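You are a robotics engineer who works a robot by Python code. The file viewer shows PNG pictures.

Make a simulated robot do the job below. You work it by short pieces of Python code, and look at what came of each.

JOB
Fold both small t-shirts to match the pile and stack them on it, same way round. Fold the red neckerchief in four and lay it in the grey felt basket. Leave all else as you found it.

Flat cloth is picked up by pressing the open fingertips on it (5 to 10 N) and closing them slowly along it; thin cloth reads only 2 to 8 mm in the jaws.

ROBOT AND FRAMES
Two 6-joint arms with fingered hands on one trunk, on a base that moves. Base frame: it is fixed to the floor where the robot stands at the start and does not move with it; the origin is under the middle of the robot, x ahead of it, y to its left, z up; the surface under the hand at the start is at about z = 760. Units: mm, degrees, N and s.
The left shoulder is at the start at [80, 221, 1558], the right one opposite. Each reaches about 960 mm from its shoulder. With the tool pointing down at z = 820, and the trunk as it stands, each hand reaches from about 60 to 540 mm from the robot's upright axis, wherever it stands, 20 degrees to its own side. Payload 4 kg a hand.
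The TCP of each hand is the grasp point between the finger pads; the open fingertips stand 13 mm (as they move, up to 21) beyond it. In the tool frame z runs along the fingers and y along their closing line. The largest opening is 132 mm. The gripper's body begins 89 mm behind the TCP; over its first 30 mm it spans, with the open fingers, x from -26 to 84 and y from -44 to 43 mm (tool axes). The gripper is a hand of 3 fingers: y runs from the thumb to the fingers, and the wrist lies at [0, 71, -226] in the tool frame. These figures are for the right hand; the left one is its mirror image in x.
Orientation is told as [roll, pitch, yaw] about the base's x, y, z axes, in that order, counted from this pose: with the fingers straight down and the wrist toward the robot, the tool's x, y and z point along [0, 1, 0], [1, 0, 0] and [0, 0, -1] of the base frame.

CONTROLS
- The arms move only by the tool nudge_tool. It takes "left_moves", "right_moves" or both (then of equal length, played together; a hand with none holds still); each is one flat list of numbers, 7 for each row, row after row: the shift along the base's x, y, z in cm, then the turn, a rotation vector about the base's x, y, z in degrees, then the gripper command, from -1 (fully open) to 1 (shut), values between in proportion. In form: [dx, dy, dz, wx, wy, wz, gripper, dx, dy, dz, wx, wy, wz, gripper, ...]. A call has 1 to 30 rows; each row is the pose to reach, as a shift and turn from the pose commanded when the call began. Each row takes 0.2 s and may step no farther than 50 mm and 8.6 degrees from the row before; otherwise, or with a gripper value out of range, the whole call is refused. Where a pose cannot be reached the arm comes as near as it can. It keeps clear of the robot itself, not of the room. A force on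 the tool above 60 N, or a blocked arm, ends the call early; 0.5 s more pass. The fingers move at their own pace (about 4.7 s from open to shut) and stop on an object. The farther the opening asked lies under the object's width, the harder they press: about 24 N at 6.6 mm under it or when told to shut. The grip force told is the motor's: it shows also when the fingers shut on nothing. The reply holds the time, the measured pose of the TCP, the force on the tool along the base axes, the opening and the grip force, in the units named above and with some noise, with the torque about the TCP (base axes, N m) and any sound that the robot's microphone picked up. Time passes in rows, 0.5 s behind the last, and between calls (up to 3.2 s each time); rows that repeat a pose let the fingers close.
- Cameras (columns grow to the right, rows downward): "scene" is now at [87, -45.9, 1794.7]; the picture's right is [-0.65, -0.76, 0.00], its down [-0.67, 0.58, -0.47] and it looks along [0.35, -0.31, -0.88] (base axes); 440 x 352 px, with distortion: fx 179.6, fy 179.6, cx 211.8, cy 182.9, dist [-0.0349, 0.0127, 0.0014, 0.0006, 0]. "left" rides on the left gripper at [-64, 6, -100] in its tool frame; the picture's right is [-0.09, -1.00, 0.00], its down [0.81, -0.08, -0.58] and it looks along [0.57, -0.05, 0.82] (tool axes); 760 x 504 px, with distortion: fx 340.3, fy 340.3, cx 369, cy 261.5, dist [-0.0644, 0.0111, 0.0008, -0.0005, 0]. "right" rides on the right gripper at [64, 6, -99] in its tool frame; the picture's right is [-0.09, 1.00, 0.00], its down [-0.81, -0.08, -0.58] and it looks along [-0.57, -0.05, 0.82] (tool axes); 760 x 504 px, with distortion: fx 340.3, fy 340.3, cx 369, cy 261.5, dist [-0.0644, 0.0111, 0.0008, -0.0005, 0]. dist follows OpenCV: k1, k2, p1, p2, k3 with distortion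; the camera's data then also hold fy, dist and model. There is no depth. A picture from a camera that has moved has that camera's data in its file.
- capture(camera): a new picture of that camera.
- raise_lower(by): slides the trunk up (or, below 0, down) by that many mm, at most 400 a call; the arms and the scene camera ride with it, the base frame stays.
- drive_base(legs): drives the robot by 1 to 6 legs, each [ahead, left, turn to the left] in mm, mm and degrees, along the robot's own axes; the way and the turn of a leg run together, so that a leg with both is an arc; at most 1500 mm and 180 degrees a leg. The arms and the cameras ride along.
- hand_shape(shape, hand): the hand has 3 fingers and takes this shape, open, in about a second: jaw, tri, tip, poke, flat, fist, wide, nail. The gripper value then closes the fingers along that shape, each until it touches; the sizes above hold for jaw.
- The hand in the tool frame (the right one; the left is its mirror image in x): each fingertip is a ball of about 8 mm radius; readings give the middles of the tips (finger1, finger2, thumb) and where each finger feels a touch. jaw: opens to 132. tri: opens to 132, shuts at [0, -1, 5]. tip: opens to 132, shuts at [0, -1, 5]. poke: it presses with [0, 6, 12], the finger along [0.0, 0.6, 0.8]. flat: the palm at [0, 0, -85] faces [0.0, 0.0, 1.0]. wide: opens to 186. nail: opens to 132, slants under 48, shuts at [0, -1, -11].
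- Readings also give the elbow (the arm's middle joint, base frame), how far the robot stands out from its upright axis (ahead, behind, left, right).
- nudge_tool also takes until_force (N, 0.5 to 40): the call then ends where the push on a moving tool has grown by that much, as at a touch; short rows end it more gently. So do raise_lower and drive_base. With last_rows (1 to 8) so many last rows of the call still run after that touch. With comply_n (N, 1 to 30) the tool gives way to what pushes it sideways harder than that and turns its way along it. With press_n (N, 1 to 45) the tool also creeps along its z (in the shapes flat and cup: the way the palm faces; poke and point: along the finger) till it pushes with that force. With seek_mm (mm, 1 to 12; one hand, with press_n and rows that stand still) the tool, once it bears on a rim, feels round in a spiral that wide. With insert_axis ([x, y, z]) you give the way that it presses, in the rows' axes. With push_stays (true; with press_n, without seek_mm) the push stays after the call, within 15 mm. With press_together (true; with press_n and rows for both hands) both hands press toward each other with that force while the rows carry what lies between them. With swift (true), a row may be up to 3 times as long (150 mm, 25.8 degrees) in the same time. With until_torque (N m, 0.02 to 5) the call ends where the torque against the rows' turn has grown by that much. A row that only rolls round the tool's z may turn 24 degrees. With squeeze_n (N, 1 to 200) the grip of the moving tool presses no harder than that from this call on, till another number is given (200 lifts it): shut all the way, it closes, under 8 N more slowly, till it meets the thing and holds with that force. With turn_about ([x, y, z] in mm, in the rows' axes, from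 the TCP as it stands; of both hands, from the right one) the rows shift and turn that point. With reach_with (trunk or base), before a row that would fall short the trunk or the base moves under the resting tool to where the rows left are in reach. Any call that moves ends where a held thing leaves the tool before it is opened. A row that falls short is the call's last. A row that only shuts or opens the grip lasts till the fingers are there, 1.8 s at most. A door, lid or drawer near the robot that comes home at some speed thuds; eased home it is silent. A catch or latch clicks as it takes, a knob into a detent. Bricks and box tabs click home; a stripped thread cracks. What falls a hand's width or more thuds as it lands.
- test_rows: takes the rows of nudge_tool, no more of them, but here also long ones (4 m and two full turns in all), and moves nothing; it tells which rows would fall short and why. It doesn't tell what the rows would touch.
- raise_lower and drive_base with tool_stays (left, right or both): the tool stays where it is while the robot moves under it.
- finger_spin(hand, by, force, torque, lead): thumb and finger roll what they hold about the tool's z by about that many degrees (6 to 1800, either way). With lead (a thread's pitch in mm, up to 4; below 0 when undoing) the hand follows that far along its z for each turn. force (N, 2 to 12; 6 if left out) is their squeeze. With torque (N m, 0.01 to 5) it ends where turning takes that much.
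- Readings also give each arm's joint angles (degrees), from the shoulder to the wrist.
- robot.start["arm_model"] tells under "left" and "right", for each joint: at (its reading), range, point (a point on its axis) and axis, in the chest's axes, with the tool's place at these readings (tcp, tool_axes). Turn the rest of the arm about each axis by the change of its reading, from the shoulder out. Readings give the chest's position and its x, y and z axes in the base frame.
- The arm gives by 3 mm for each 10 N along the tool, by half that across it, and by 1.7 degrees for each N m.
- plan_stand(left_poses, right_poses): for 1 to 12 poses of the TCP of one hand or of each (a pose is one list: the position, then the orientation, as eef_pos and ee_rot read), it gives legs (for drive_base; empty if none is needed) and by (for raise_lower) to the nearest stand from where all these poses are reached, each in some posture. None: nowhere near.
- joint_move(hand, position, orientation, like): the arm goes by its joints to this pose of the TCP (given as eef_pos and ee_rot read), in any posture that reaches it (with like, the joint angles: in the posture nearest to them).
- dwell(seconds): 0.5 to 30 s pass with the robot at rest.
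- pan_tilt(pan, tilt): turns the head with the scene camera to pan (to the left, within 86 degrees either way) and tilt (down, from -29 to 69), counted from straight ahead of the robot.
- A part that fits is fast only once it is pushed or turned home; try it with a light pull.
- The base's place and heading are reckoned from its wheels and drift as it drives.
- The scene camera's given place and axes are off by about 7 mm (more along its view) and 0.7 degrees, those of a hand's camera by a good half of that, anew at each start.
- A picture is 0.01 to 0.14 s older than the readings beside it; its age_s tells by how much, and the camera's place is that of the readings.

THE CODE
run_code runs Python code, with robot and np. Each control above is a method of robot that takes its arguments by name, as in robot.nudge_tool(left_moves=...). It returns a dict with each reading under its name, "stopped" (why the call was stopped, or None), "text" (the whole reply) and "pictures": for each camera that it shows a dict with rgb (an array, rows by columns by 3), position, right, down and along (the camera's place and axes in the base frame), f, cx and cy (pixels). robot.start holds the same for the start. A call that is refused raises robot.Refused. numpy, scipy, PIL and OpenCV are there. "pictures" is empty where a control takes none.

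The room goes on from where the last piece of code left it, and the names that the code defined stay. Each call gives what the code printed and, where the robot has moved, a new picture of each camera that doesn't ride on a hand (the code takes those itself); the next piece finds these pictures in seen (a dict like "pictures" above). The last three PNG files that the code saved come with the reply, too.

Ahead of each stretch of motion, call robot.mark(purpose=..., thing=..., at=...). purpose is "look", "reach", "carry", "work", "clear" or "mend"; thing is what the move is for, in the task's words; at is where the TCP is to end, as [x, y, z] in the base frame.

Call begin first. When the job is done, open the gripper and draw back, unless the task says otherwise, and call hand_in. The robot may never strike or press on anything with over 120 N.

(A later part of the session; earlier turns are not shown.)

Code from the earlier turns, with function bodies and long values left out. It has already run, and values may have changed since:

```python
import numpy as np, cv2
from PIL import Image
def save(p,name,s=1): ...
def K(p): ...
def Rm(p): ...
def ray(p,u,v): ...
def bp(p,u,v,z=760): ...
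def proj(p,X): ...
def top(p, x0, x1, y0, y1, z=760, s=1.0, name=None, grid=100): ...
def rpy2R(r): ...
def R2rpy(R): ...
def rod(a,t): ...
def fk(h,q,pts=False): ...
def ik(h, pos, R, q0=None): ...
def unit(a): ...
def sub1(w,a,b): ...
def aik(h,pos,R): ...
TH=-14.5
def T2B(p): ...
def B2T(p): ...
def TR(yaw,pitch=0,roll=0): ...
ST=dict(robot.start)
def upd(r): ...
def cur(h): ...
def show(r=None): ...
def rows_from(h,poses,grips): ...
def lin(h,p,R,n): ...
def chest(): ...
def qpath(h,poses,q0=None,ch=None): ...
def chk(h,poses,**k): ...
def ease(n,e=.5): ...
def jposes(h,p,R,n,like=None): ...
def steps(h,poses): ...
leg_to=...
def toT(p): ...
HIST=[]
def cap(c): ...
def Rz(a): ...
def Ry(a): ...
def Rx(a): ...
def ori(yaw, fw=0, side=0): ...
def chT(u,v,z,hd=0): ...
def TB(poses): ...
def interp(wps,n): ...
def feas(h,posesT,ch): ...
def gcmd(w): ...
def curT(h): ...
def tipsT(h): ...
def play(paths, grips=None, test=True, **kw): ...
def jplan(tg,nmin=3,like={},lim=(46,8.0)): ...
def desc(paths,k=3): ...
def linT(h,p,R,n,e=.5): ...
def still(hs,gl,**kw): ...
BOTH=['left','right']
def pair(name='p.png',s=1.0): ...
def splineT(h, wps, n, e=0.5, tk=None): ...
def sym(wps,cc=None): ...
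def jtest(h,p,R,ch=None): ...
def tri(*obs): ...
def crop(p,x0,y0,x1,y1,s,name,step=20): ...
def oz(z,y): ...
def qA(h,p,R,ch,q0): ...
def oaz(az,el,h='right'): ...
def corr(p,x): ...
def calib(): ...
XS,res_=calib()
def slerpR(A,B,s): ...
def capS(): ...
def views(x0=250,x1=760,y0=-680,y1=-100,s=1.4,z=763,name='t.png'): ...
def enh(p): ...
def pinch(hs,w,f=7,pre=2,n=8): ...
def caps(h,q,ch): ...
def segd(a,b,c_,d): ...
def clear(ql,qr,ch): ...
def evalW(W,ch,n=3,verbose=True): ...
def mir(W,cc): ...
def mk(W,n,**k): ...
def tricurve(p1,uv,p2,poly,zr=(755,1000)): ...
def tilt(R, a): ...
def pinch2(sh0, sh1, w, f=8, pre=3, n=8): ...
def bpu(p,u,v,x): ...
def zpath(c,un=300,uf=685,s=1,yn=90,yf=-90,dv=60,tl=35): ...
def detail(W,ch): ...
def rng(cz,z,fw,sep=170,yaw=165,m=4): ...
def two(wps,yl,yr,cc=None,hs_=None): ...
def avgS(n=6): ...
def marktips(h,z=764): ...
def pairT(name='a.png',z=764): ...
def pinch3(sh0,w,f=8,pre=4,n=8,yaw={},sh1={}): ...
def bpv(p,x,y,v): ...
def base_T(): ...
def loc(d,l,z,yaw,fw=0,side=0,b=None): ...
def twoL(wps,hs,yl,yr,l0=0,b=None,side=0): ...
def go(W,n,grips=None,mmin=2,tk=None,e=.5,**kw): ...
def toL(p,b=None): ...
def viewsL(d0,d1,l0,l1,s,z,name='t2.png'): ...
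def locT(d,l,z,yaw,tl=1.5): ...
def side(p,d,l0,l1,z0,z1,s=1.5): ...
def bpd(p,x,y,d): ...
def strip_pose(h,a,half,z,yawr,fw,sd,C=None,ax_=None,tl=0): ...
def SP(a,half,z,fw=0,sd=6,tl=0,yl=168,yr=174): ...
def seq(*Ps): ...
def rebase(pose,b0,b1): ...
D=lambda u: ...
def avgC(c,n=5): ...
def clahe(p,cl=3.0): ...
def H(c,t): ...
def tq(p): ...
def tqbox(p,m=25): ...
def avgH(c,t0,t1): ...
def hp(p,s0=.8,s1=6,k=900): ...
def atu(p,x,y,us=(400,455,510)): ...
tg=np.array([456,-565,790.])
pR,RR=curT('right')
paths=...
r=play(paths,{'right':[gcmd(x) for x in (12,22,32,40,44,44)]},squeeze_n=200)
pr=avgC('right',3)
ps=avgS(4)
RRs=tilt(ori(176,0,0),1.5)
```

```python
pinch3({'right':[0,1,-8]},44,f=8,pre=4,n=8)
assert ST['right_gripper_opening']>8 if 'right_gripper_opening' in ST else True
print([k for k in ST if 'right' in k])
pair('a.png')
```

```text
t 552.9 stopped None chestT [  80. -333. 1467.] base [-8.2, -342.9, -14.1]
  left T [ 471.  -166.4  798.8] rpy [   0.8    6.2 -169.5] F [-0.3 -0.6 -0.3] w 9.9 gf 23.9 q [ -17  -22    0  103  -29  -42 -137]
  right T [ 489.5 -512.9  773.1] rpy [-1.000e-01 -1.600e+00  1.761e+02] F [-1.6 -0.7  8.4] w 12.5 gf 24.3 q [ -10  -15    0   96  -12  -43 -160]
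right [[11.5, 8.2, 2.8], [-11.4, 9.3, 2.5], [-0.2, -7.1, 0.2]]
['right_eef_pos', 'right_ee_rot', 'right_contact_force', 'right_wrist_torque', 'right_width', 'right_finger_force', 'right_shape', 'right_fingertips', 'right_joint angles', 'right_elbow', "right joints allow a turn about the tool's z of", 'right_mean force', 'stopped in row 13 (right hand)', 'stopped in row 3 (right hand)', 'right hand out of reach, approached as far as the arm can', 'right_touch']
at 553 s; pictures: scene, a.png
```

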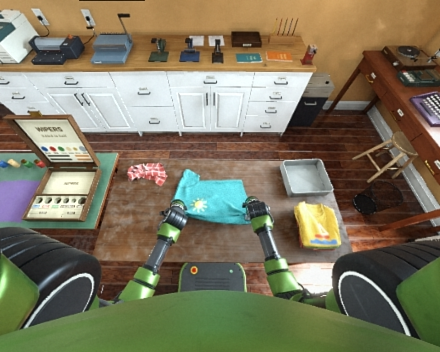

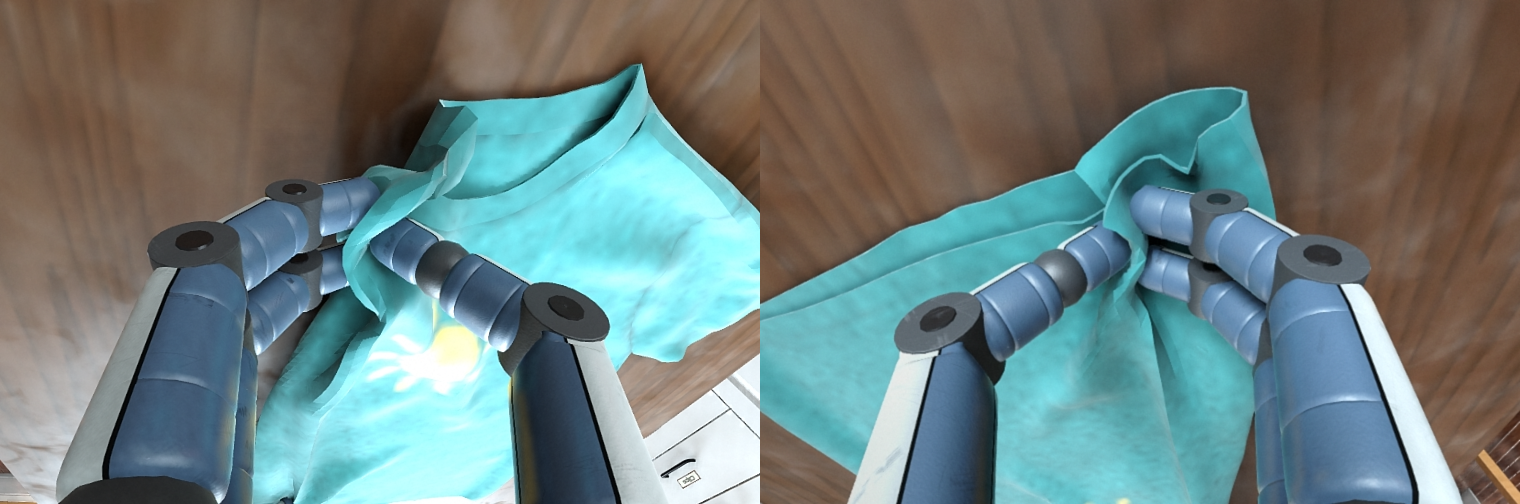

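```python
robot.mark(purpose='work',thing='turquoise t-shirt',at=T2B([480,-510,1125]).tolist())
W=twoL([(410,835,8),(420,960,30),(402,1076,56)],[174,176,177],[-170,-168,-167],[174,168,167],l0=-5)
print(evalW(W,chest()))
go(W,16)
r=upd(robot.raise_lower(by=48)); show(r)
ps=avgS(6); pl=avgC('left',2); pr=avgC('right',2)
Image.fromarray(side(toL(clahe(ps,2)),402,-290,290,700,1230,s=2.0)).save('s.png')
Image.fromarray(np.hstack([clahe(pl,2)['rgb'],clahe(pr,2)['rgb']])).save('a.png')
```

```text
({'left': 11, 'right': 11}, 180)
left min margin 11 max step 7 end q [-34. -43.   0. 136. -94. -42. -78.]
right min margin 11 max step 9 end q [-29. -43.   0. 136. -95. -37. -76.]
  rows 16 steps [24.2  4.5]
t 557.7 stopped None chestT [  80. -334. 1467.] base [-8.2, -342.9, -14.1]
  left T [ 479.8 -159.3 1075.7] rpy [  18.3   54.1 -157.6] F [-0.8 -1.3 -3.1] w 9.9 gf 24.0 q [-34 -43   0 136 -95 -42 -77]
  right T [ 481.3 -512.9 1073. ] rpy [-18.4  53.9 158.1] F [-2.2 -4.1 -1.6] w 10.6 gf 24.2 q [-30 -44   0 136 -96 -38 -75]
t 558.9 stopped None chestT [  79. -334. 1515.] base [-8.2, -342.9, -14.1]
  left T [ 479.3 -159.3 1122.6] rpy [  18.2   54.  -157.7] F [-1.5 -1.1 -3.8] w 9.9 gf 23.8 q [-34 -43   0 136 -96 -42 -77]
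  right T [ 481.1 -512.9 1119.4] rpy [-18.3  53.9 158.2] F [-2.3 -3.7 -2.5] w 10.6 gf 23.9 q [-30 -44   0 135 -97 -38 -75]
at 559 s; pictures: scene, s.png, a.png
```

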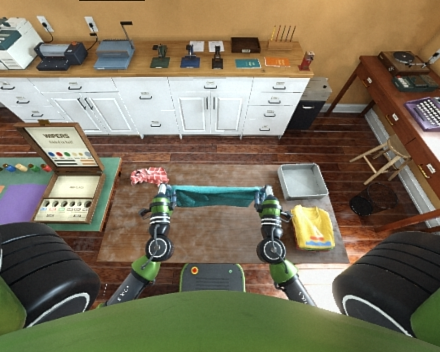

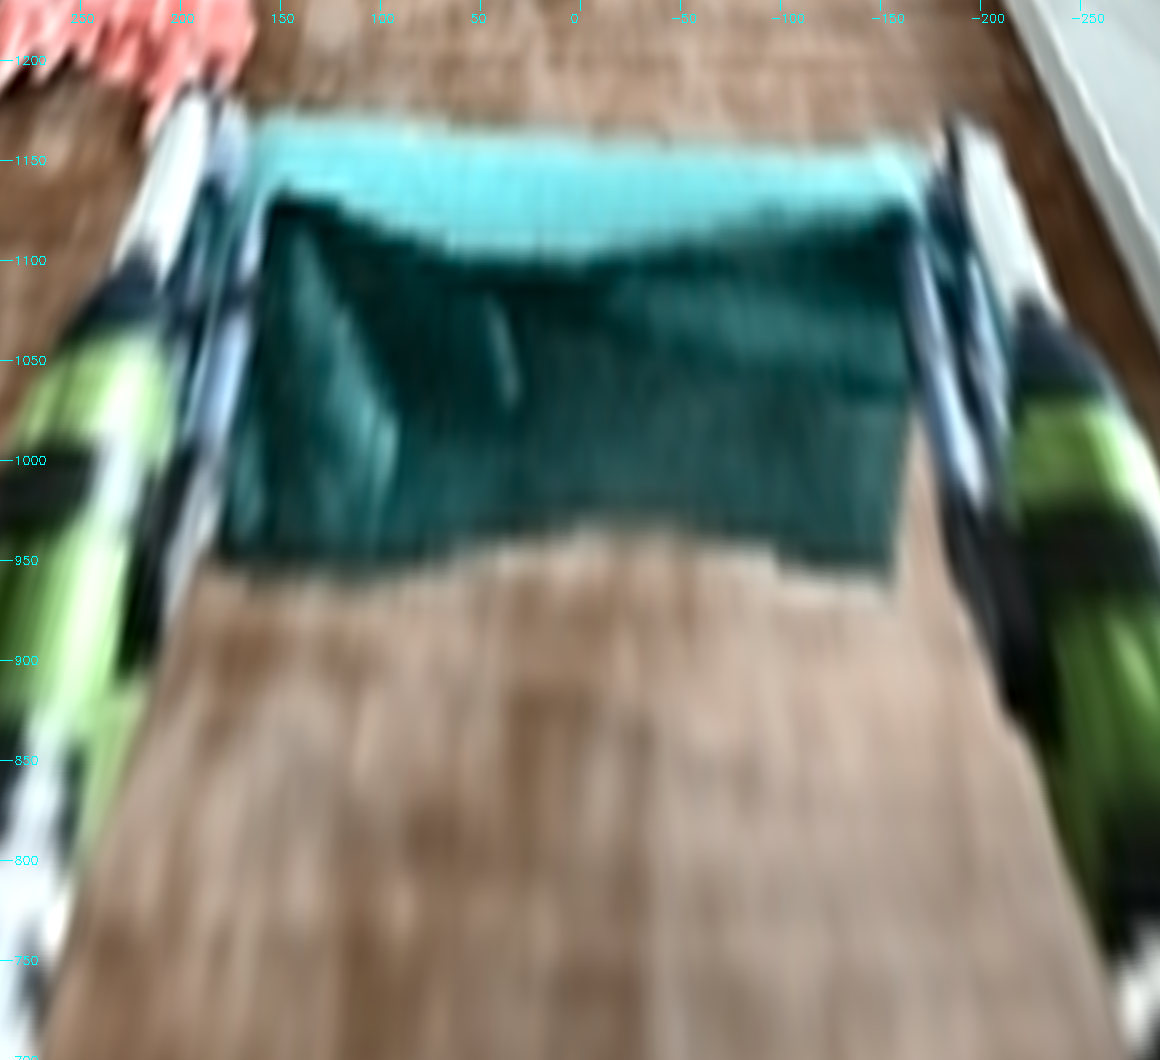

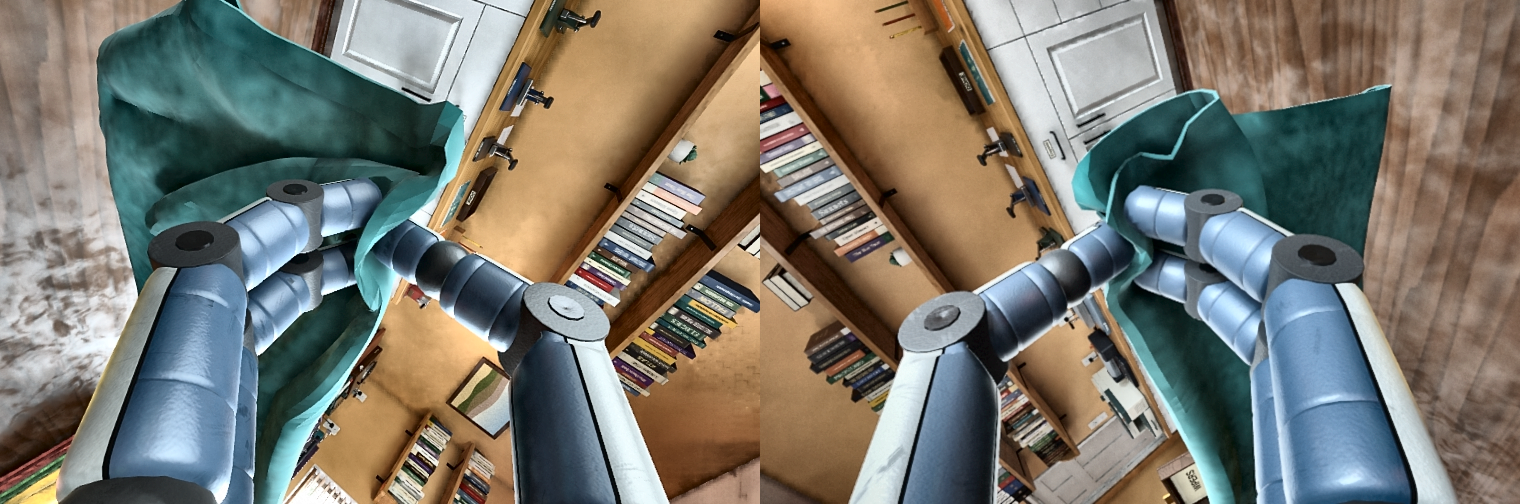

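```python
pl=avgC('left',5); b=base_T(); plL=toL(pl)
crop(clahe(pl,4),70,0,490,320,3,'a.png')
for n,q in [('lowleft',(103,40)),('bottom',(99,70)),('top1',(190,0)),('top2',(238,8)),('edge',(110,190)),('edge2',(135,280)),('flap tip',(147,215))]: print(n,atu(plL,*q,us=(400,420,440,460)))
print(atu(toL(pr),629,87,us=(400,420,440)))
Image.fromarray(np.hstack([side(toL(clahe(pl,3)),d,-100,330,760,1180,s=1.3) for d in (405,425,445)])).save('b.png')
```

```text
lowleft [[400, 190, 950], [420, 181, 904], [440, 171, 857], [460, 162, 811]]
bottom [[400, 174, 943], [420, 161, 895], [440, 148, 847], [460, 135, 799]]
top1 [[400, 222, 1021], [420, 219, 990], [440, 217, 959], [460, 215, 928]]
top2 [[400, 225, 1048], [420, 223, 1023], [440, 222, 998], [460, 220, 973]]
edge [[400, 101, 942], [420, 72, 893], [440, 44, 845], [460, 15, 796]]
edge2 [[400, 40, 963], [420, -3, 920], [440, -45, 876], [460, -87, 832]]
flap tip [[400, 107, 986], [420, 80, 947], [440, 52, 908], [460, 24, 869]]
[[400, -179, 946], [420, -164, 900], [440, -150, 854]]
at 559 s; pictures: a.png, b.png
```

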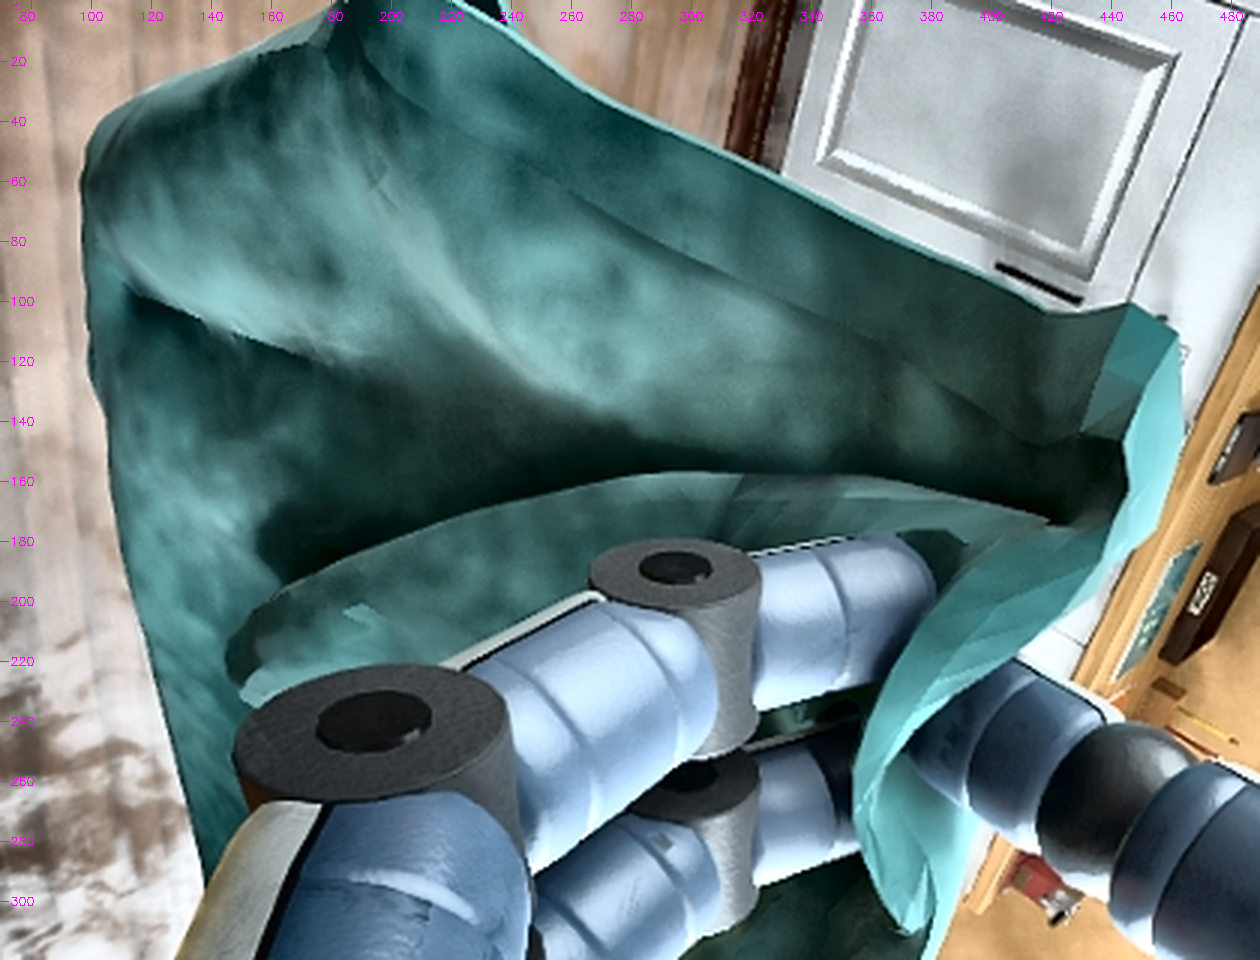

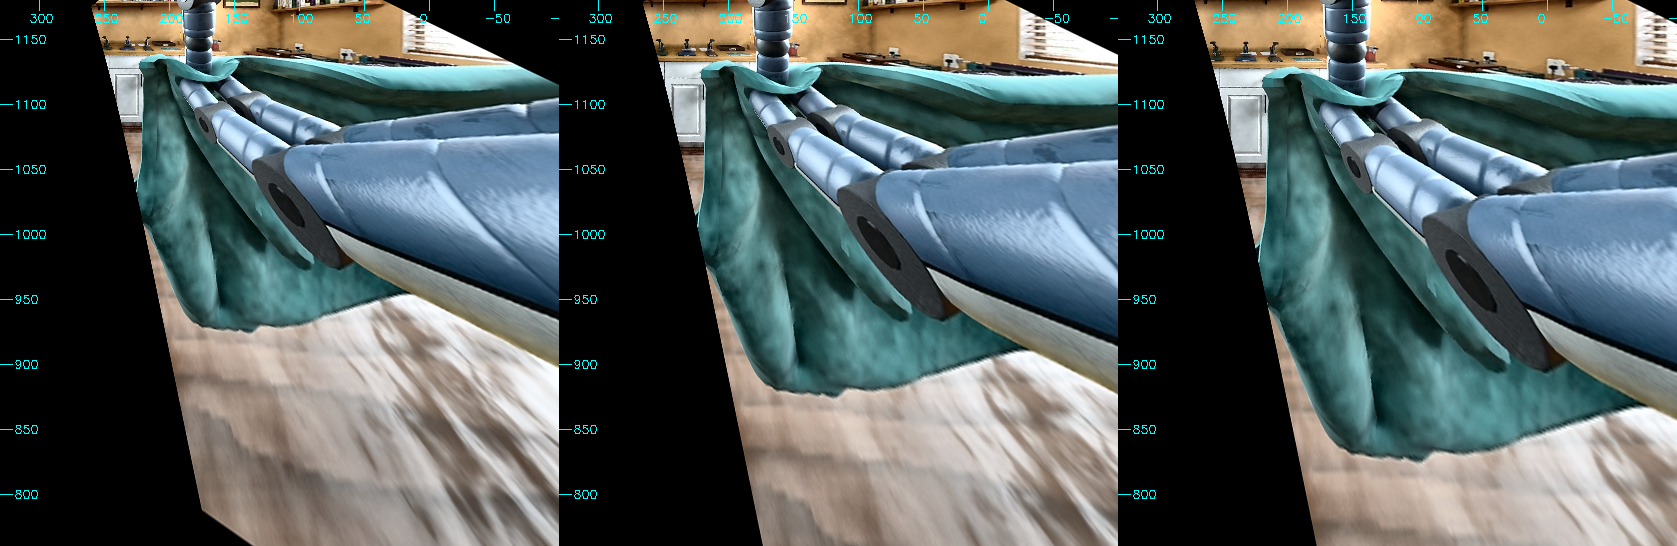

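```python
robot.mark(purpose='carry',thing='turquoise t-shirt',at=T2B([375,-335,1120]).tolist())
r=upd(robot.drive_base(legs=[leg_to([76,-66],TH-42)])); show(r); print(base_T())
ps=avgS(6); pl=avgC('left',2); pr=avgC('right',2)
top(toL(clahe(ps,2)),100,900,-550,550,z=762,s=1.1,name='s.png',grid=100)
Image.fromarray(np.hstack([clahe(pl,2)['rgb'],clahe(pr,2)['rgb']])).save('a.png')
```

```text
t 562.2 stopped None chestT [  78.  -64. 1515.] base [59.6, -80.2, -57.2]
  left T [ 490.  -206.9 1123.5] rpy [ 18.7  53.9 160.1] F [-1.8 -0.4 -2.9] w 9.9 gf 23.9 q [-34 -43   0 136 -95 -42 -77]
  right T [ 251.3 -468.4 1121. ] rpy [-18.3  54.  115.5] F [-4.7 -1.3 -1.6] w 10.2 gf 24.0 q [-30 -44   0 136 -96 -38 -75]
(np.float64(77.78207569170142), np.float64(-62.72279251667954), -42.7)
at 564 s; pictures: scene, s.png, a.png
```

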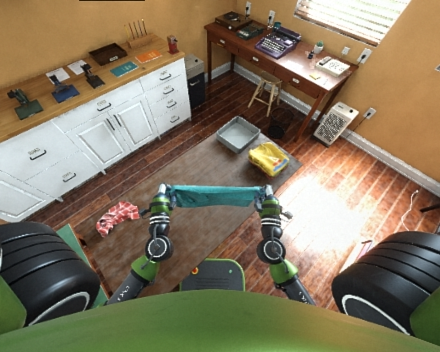

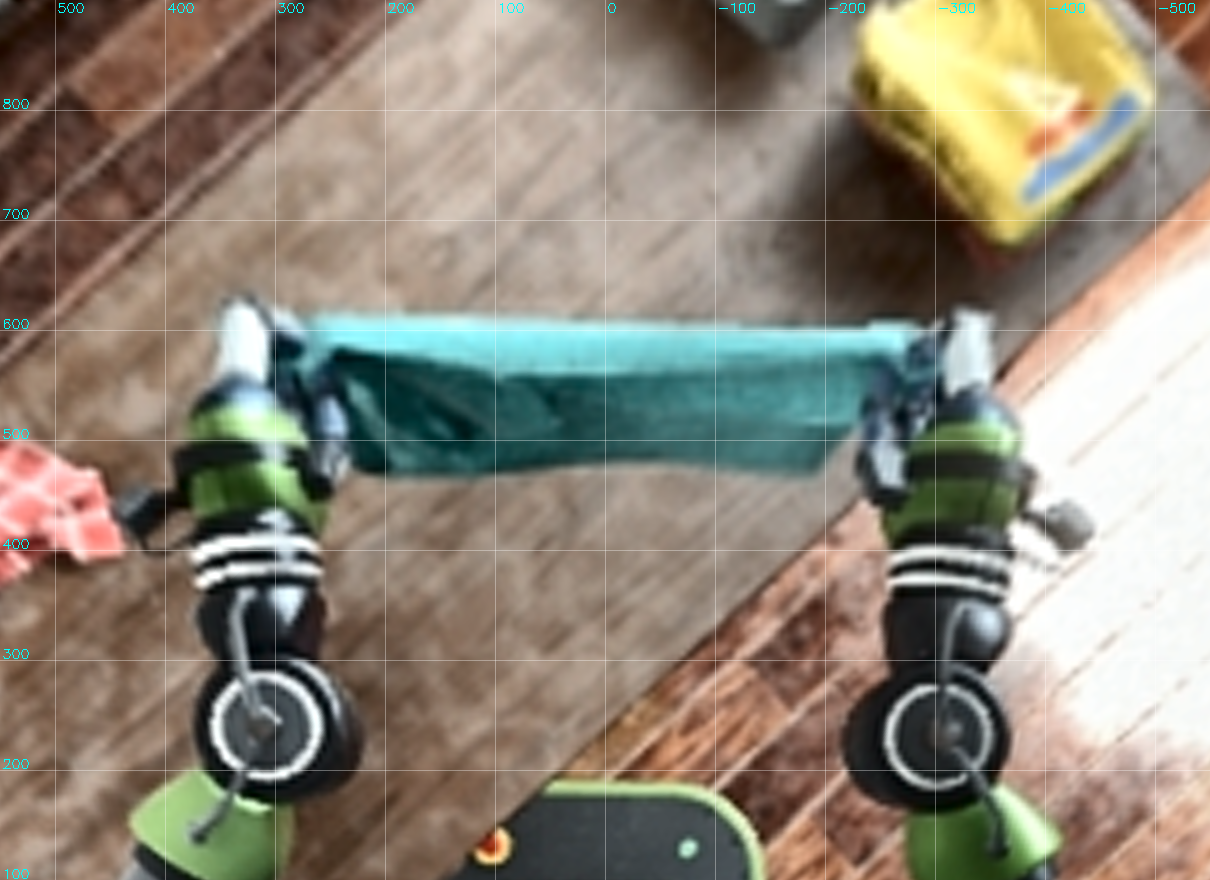

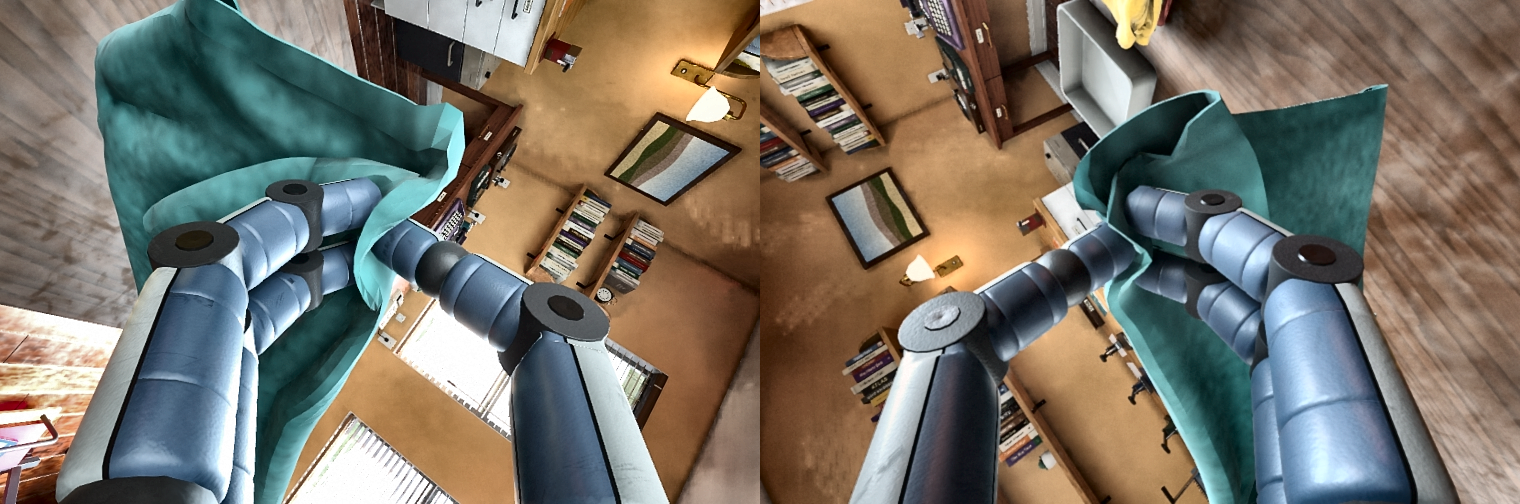

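```python
B1=base_T()
def two2(Ls,Rs,hs=177,l0=-2,yl=-167,yr=167,b=None):
    return {'left':[loc(d,l0+hs,z,yl,fw,0,b) for d,z,fw in Ls],'right':[loc(d,l0-hs,z,yr,fw,0,b) for d,z,fw in Rs]}
W=two2([(425,1062,54),(555,985,43),(662,899,35)],[(425,1060,54),(555,981,43),(662,890,35)],b=B1)
print(evalW(W,chest()))
robot.mark(purpose='work',thing='turquoise t-shirt',at=T2B(W['right'][-1][0]).tolist())
go(W,16,e=.3)
ps=avgS(6); pl=avgC('left',2); pr=avgC('right',2)
top(toL(clahe(ps,2)),350,800,-330,330,z=765,s=1.8,name='s.png',grid=50)
Image.fromarray(np.hstack([clahe(pl,2)['rgb'],clahe(pr,2)['rgb']])).save('a.png')
```

```text
({'left': 22, 'right': 23}, 201)
left min margin 15 max step 7 end q [ -9.   6.   0.  73. -73. -18. -96.]
right min margin 15 max step 7 end q [ -8.   6.   0.  71. -78. -17. -90.]
  rows 16 steps [27.  2.]
t 567.6 stopped None chestT [  80.  -67. 1515.] base [59.6, -80.2, -57.2]
  left T [ 683.1 -384.5  898.5] rpy [  9.1  33.9 153.1] F [-1.7 -0.2 -1.6] w 9.9 gf 24.1 q [ -9   5   0  75 -71 -18 -97]
  right T [ 442.9 -644.2  889.4] rpy [ -8.8  33.9 121.7] F [-3.3 -0.4 -0.8] w 10.6 gf 23.7 q [ -8   5   0  73 -76 -17 -92]
at 568 s; pictures: scene, s.png, a.png
```

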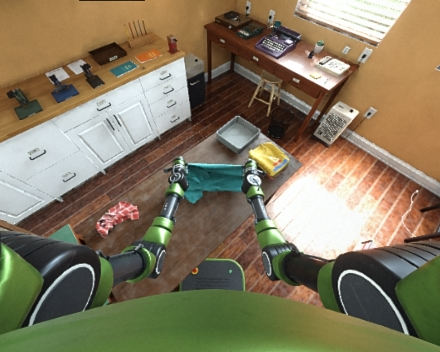

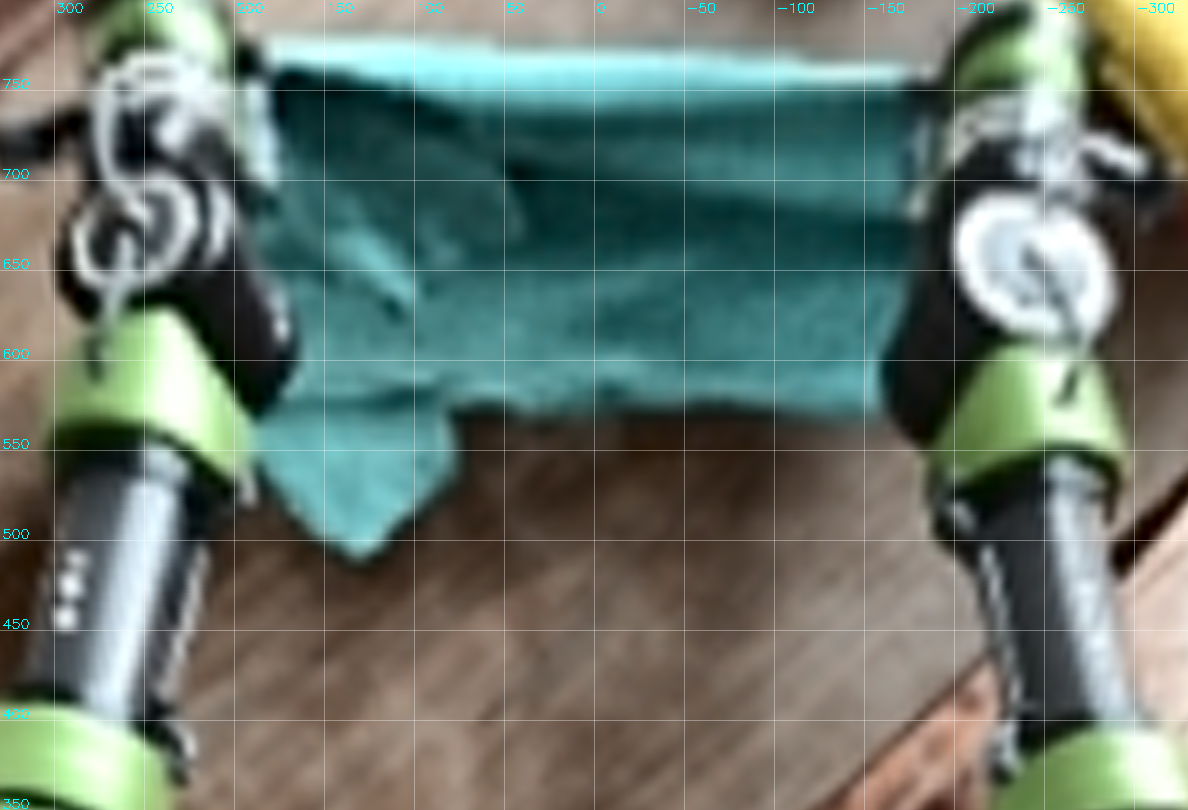

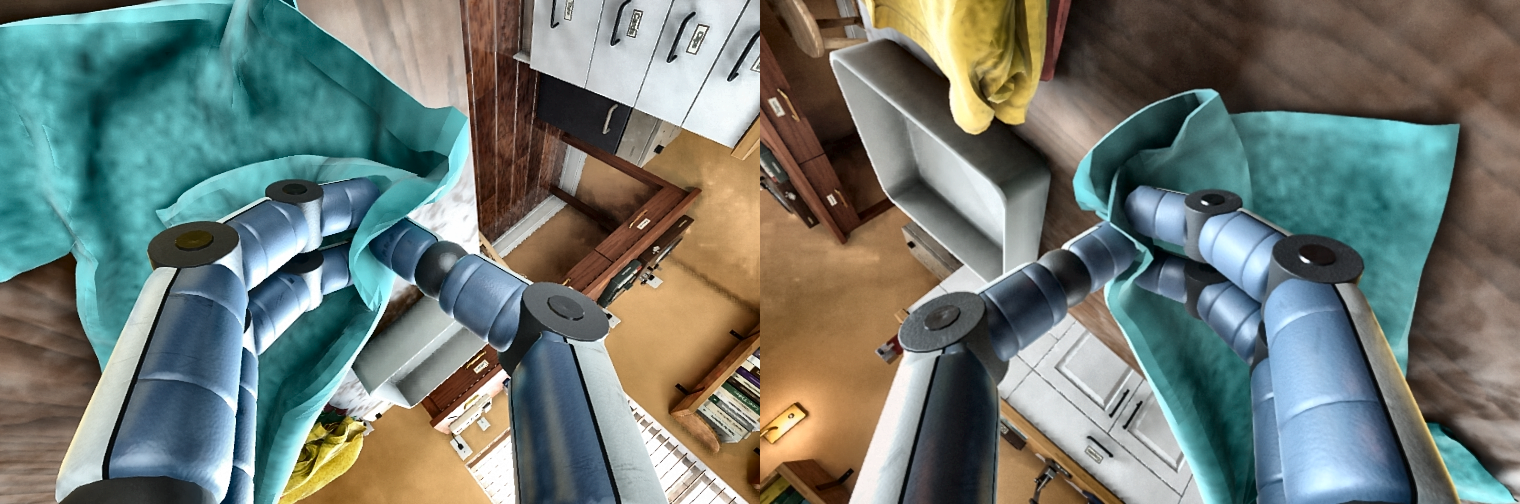

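```python
L=[(round(t,1),i) for i,(c,t,p) in enumerate(HIST) if c=='scene' and 375<t<430]
seenT=sorted(set(t for t,i in L)); print(seenT)
ims=[]
for t in seenT:
    idx=[i for tt,i in L if tt==t]; p=corr(HIST[idx[-1]][2],XS); p=dict(p); p['rgb']=np.mean([HIST[i][2]['rgb'].astype(float) for i in idx],0).astype(np.uint8)
    im=top(toL(p,(70,-730,42)),350,800,-330,330,z=765,s=.95,grid=50); cv2.putText(im,str(t),(300,40),0,.8,(255,0,255),2); ims.append(im)
while len(ims)%3: ims.append(np.zeros_like(ims[0]))
Image.fromarray(np.vstack([np.hstack(ims[i:i+3]) for i in range(0,len(ims),3)])).save('a.png')
```

```text
[381.1, 384.4, 390.4, 401.0, 406.5, 425.8]
at 568 s; pictures: a.png
```

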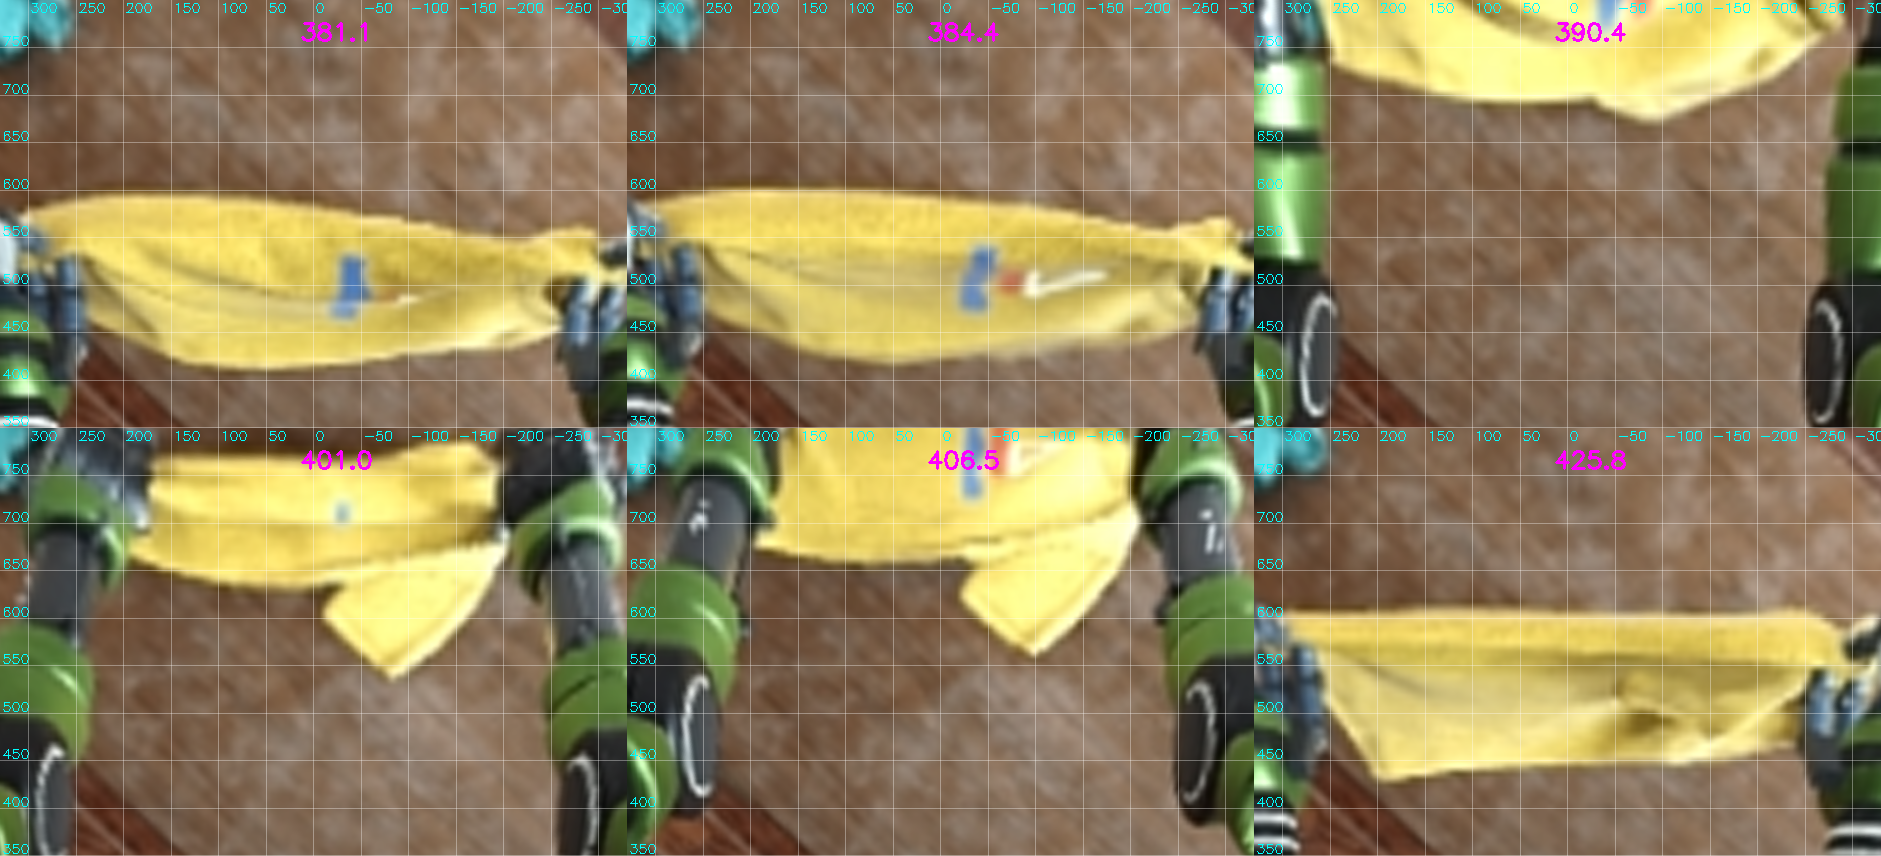

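```python
L=[(round(t,1),i) for i,(c,t,p) in enumerate(HIST) if c=='scene' and 426<t<450]
seenT=sorted(set(t for t,i in L)); print(seenT)
ims=[]
for t in seenT[:6]:
    idx=[i for tt,i in L if tt==t]; p=corr(HIST[idx[-1]][2],XS); p=dict(p); p['rgb']=np.mean([HIST[i][2]['rgb'].astype(float) for i in idx],0).astype(np.uint8)
    im=top(toL(p,(70,-730,42)),400,800,-330,330,z=765,s=1.2,grid=50); cv2.putText(im,str(t),(300,40),0,.8,(255,0,255),2); ims.append(im)
while len(ims)%2: ims.append(np.zeros_like(ims[0]))
Image.fromarray(np.vstack([np.hstack(ims[i:i+2]) for i in range(0,len(ims),2)])).save('a.png')
Image.fromarray(np.vstack([np.hstack([clahe(H(c,t),2)['rgb'] for c in BOTH]) for t in (431,434)])).save('b.png')
```

```text
[431.2, 434.3, 437.3, 446.3]
at 568 s; pictures: a.png, b.png
```

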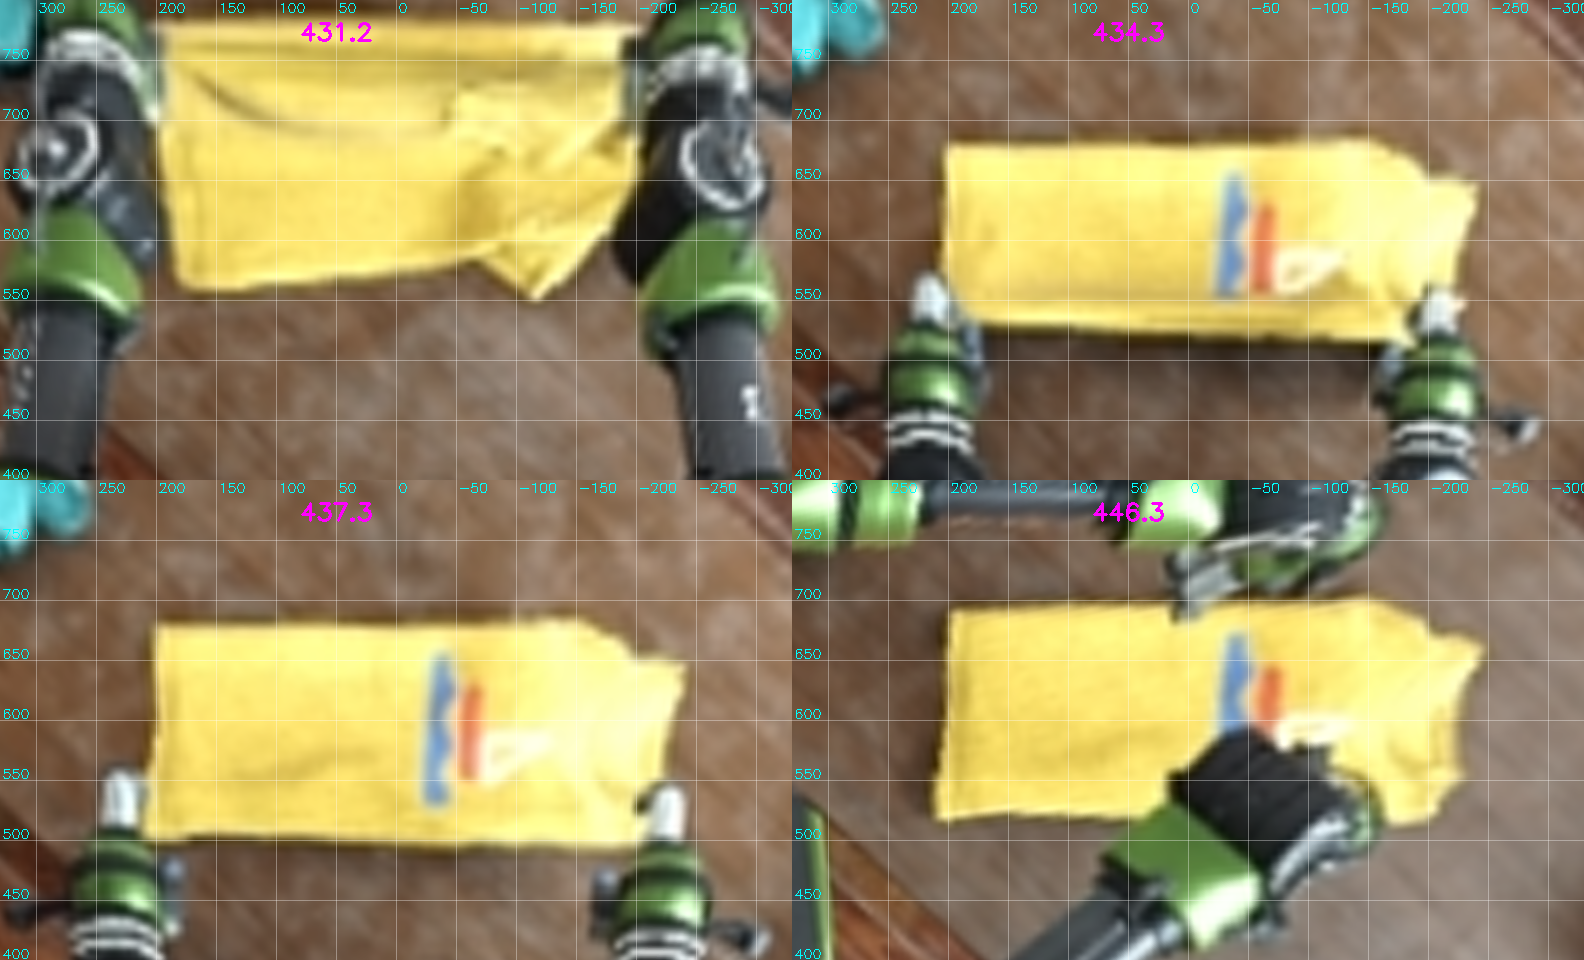

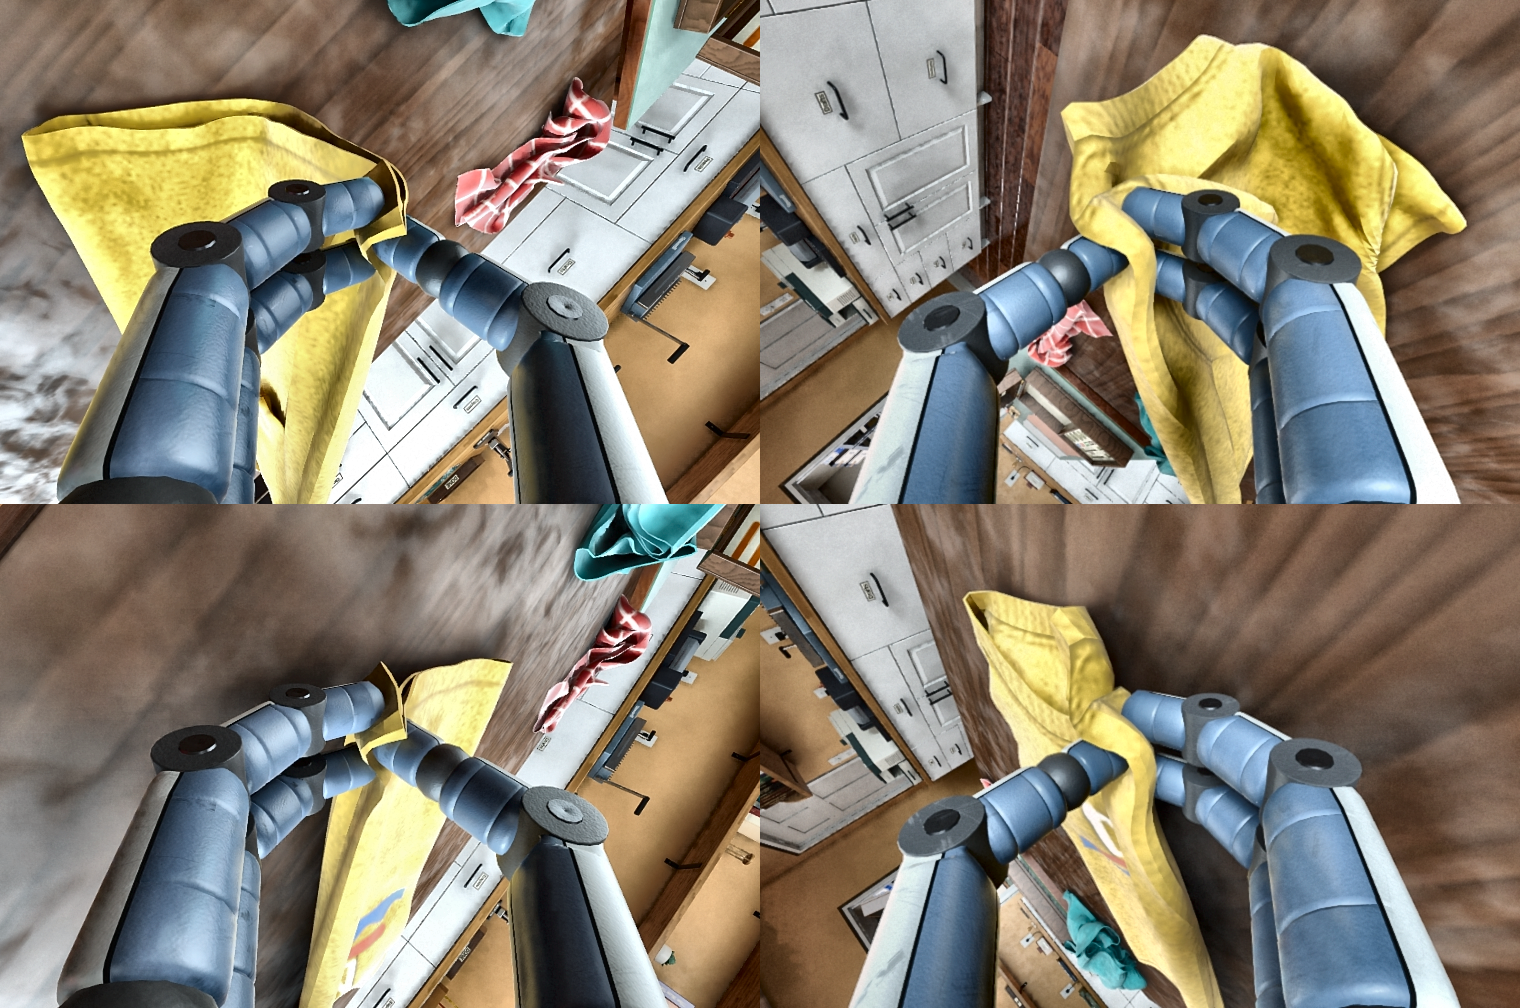

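```python
W=two2([(665,911,35),(641,877,38),(599,842,44),(559,812,47),(533,789,47)],[(663,892,35),(645,862,38),(609,831,44),(575,807,47),(551,789,47)],b=B1)
print(evalW(W,chest()))
robot.mark(purpose='work',thing='turquoise t-shirt',at=T2B(W['right'][-1][0]).tolist())
paths={h:TB(interp([curT(h)]+W[h],2)[1:]) for h in BOTH}
for h in BOTH:
    o=qpath(h,paths[h]); print(h,len(o),min(x[1] for x in o),max(x[2] for x in o),steps(h,paths[h]))
```

```text
({'left': 20, 'right': 18}, 174)
left 10 19.523533202073565 21.355396041502715 (np.float64(27.33587386567332), np.float64(2.999999999999996))
right 10 17.67479509509343 18.47985121814817 (np.float64(23.75394704043945), np.float64(2.9999999999999982))
at 568 s; pictures: none, as the robot has not moved
```

```python
r=play(paths); show(r)
ps=avgS(6); pl=avgC('left',2); pr=avgC('right',2)
top(toL(clahe(ps,2)),400,800,-330,330,z=768,s=1.8,name='s.png',grid=50)
Image.fromarray(np.hstack([clahe(pl,2)['rgb'],clahe(pr,2)['rgb']])).save('a.png')
```

```text
t 571.2 stopped None chestT [  79.  -67. 1515.] base [59.6, -80.2, -57.2]
  left T [ 587.8 -295.8  789.3] rpy [ 13.6  45.3 156.2] F [-1.3 -0.4 -2.2] w 9.9 gf 24.4 q [ -14   -5    0   56 -144  -41  -18]
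  right T [ 361.1 -568.3  789.9] rpy [-13.5  45.5 118.5] F [-3.6 -0.9 -1.3] w 10.6 gf 24.2 q [ -13   -3    0   54 -146  -40  -16]
at 572 s; pictures: scene, s.png, a.png
```

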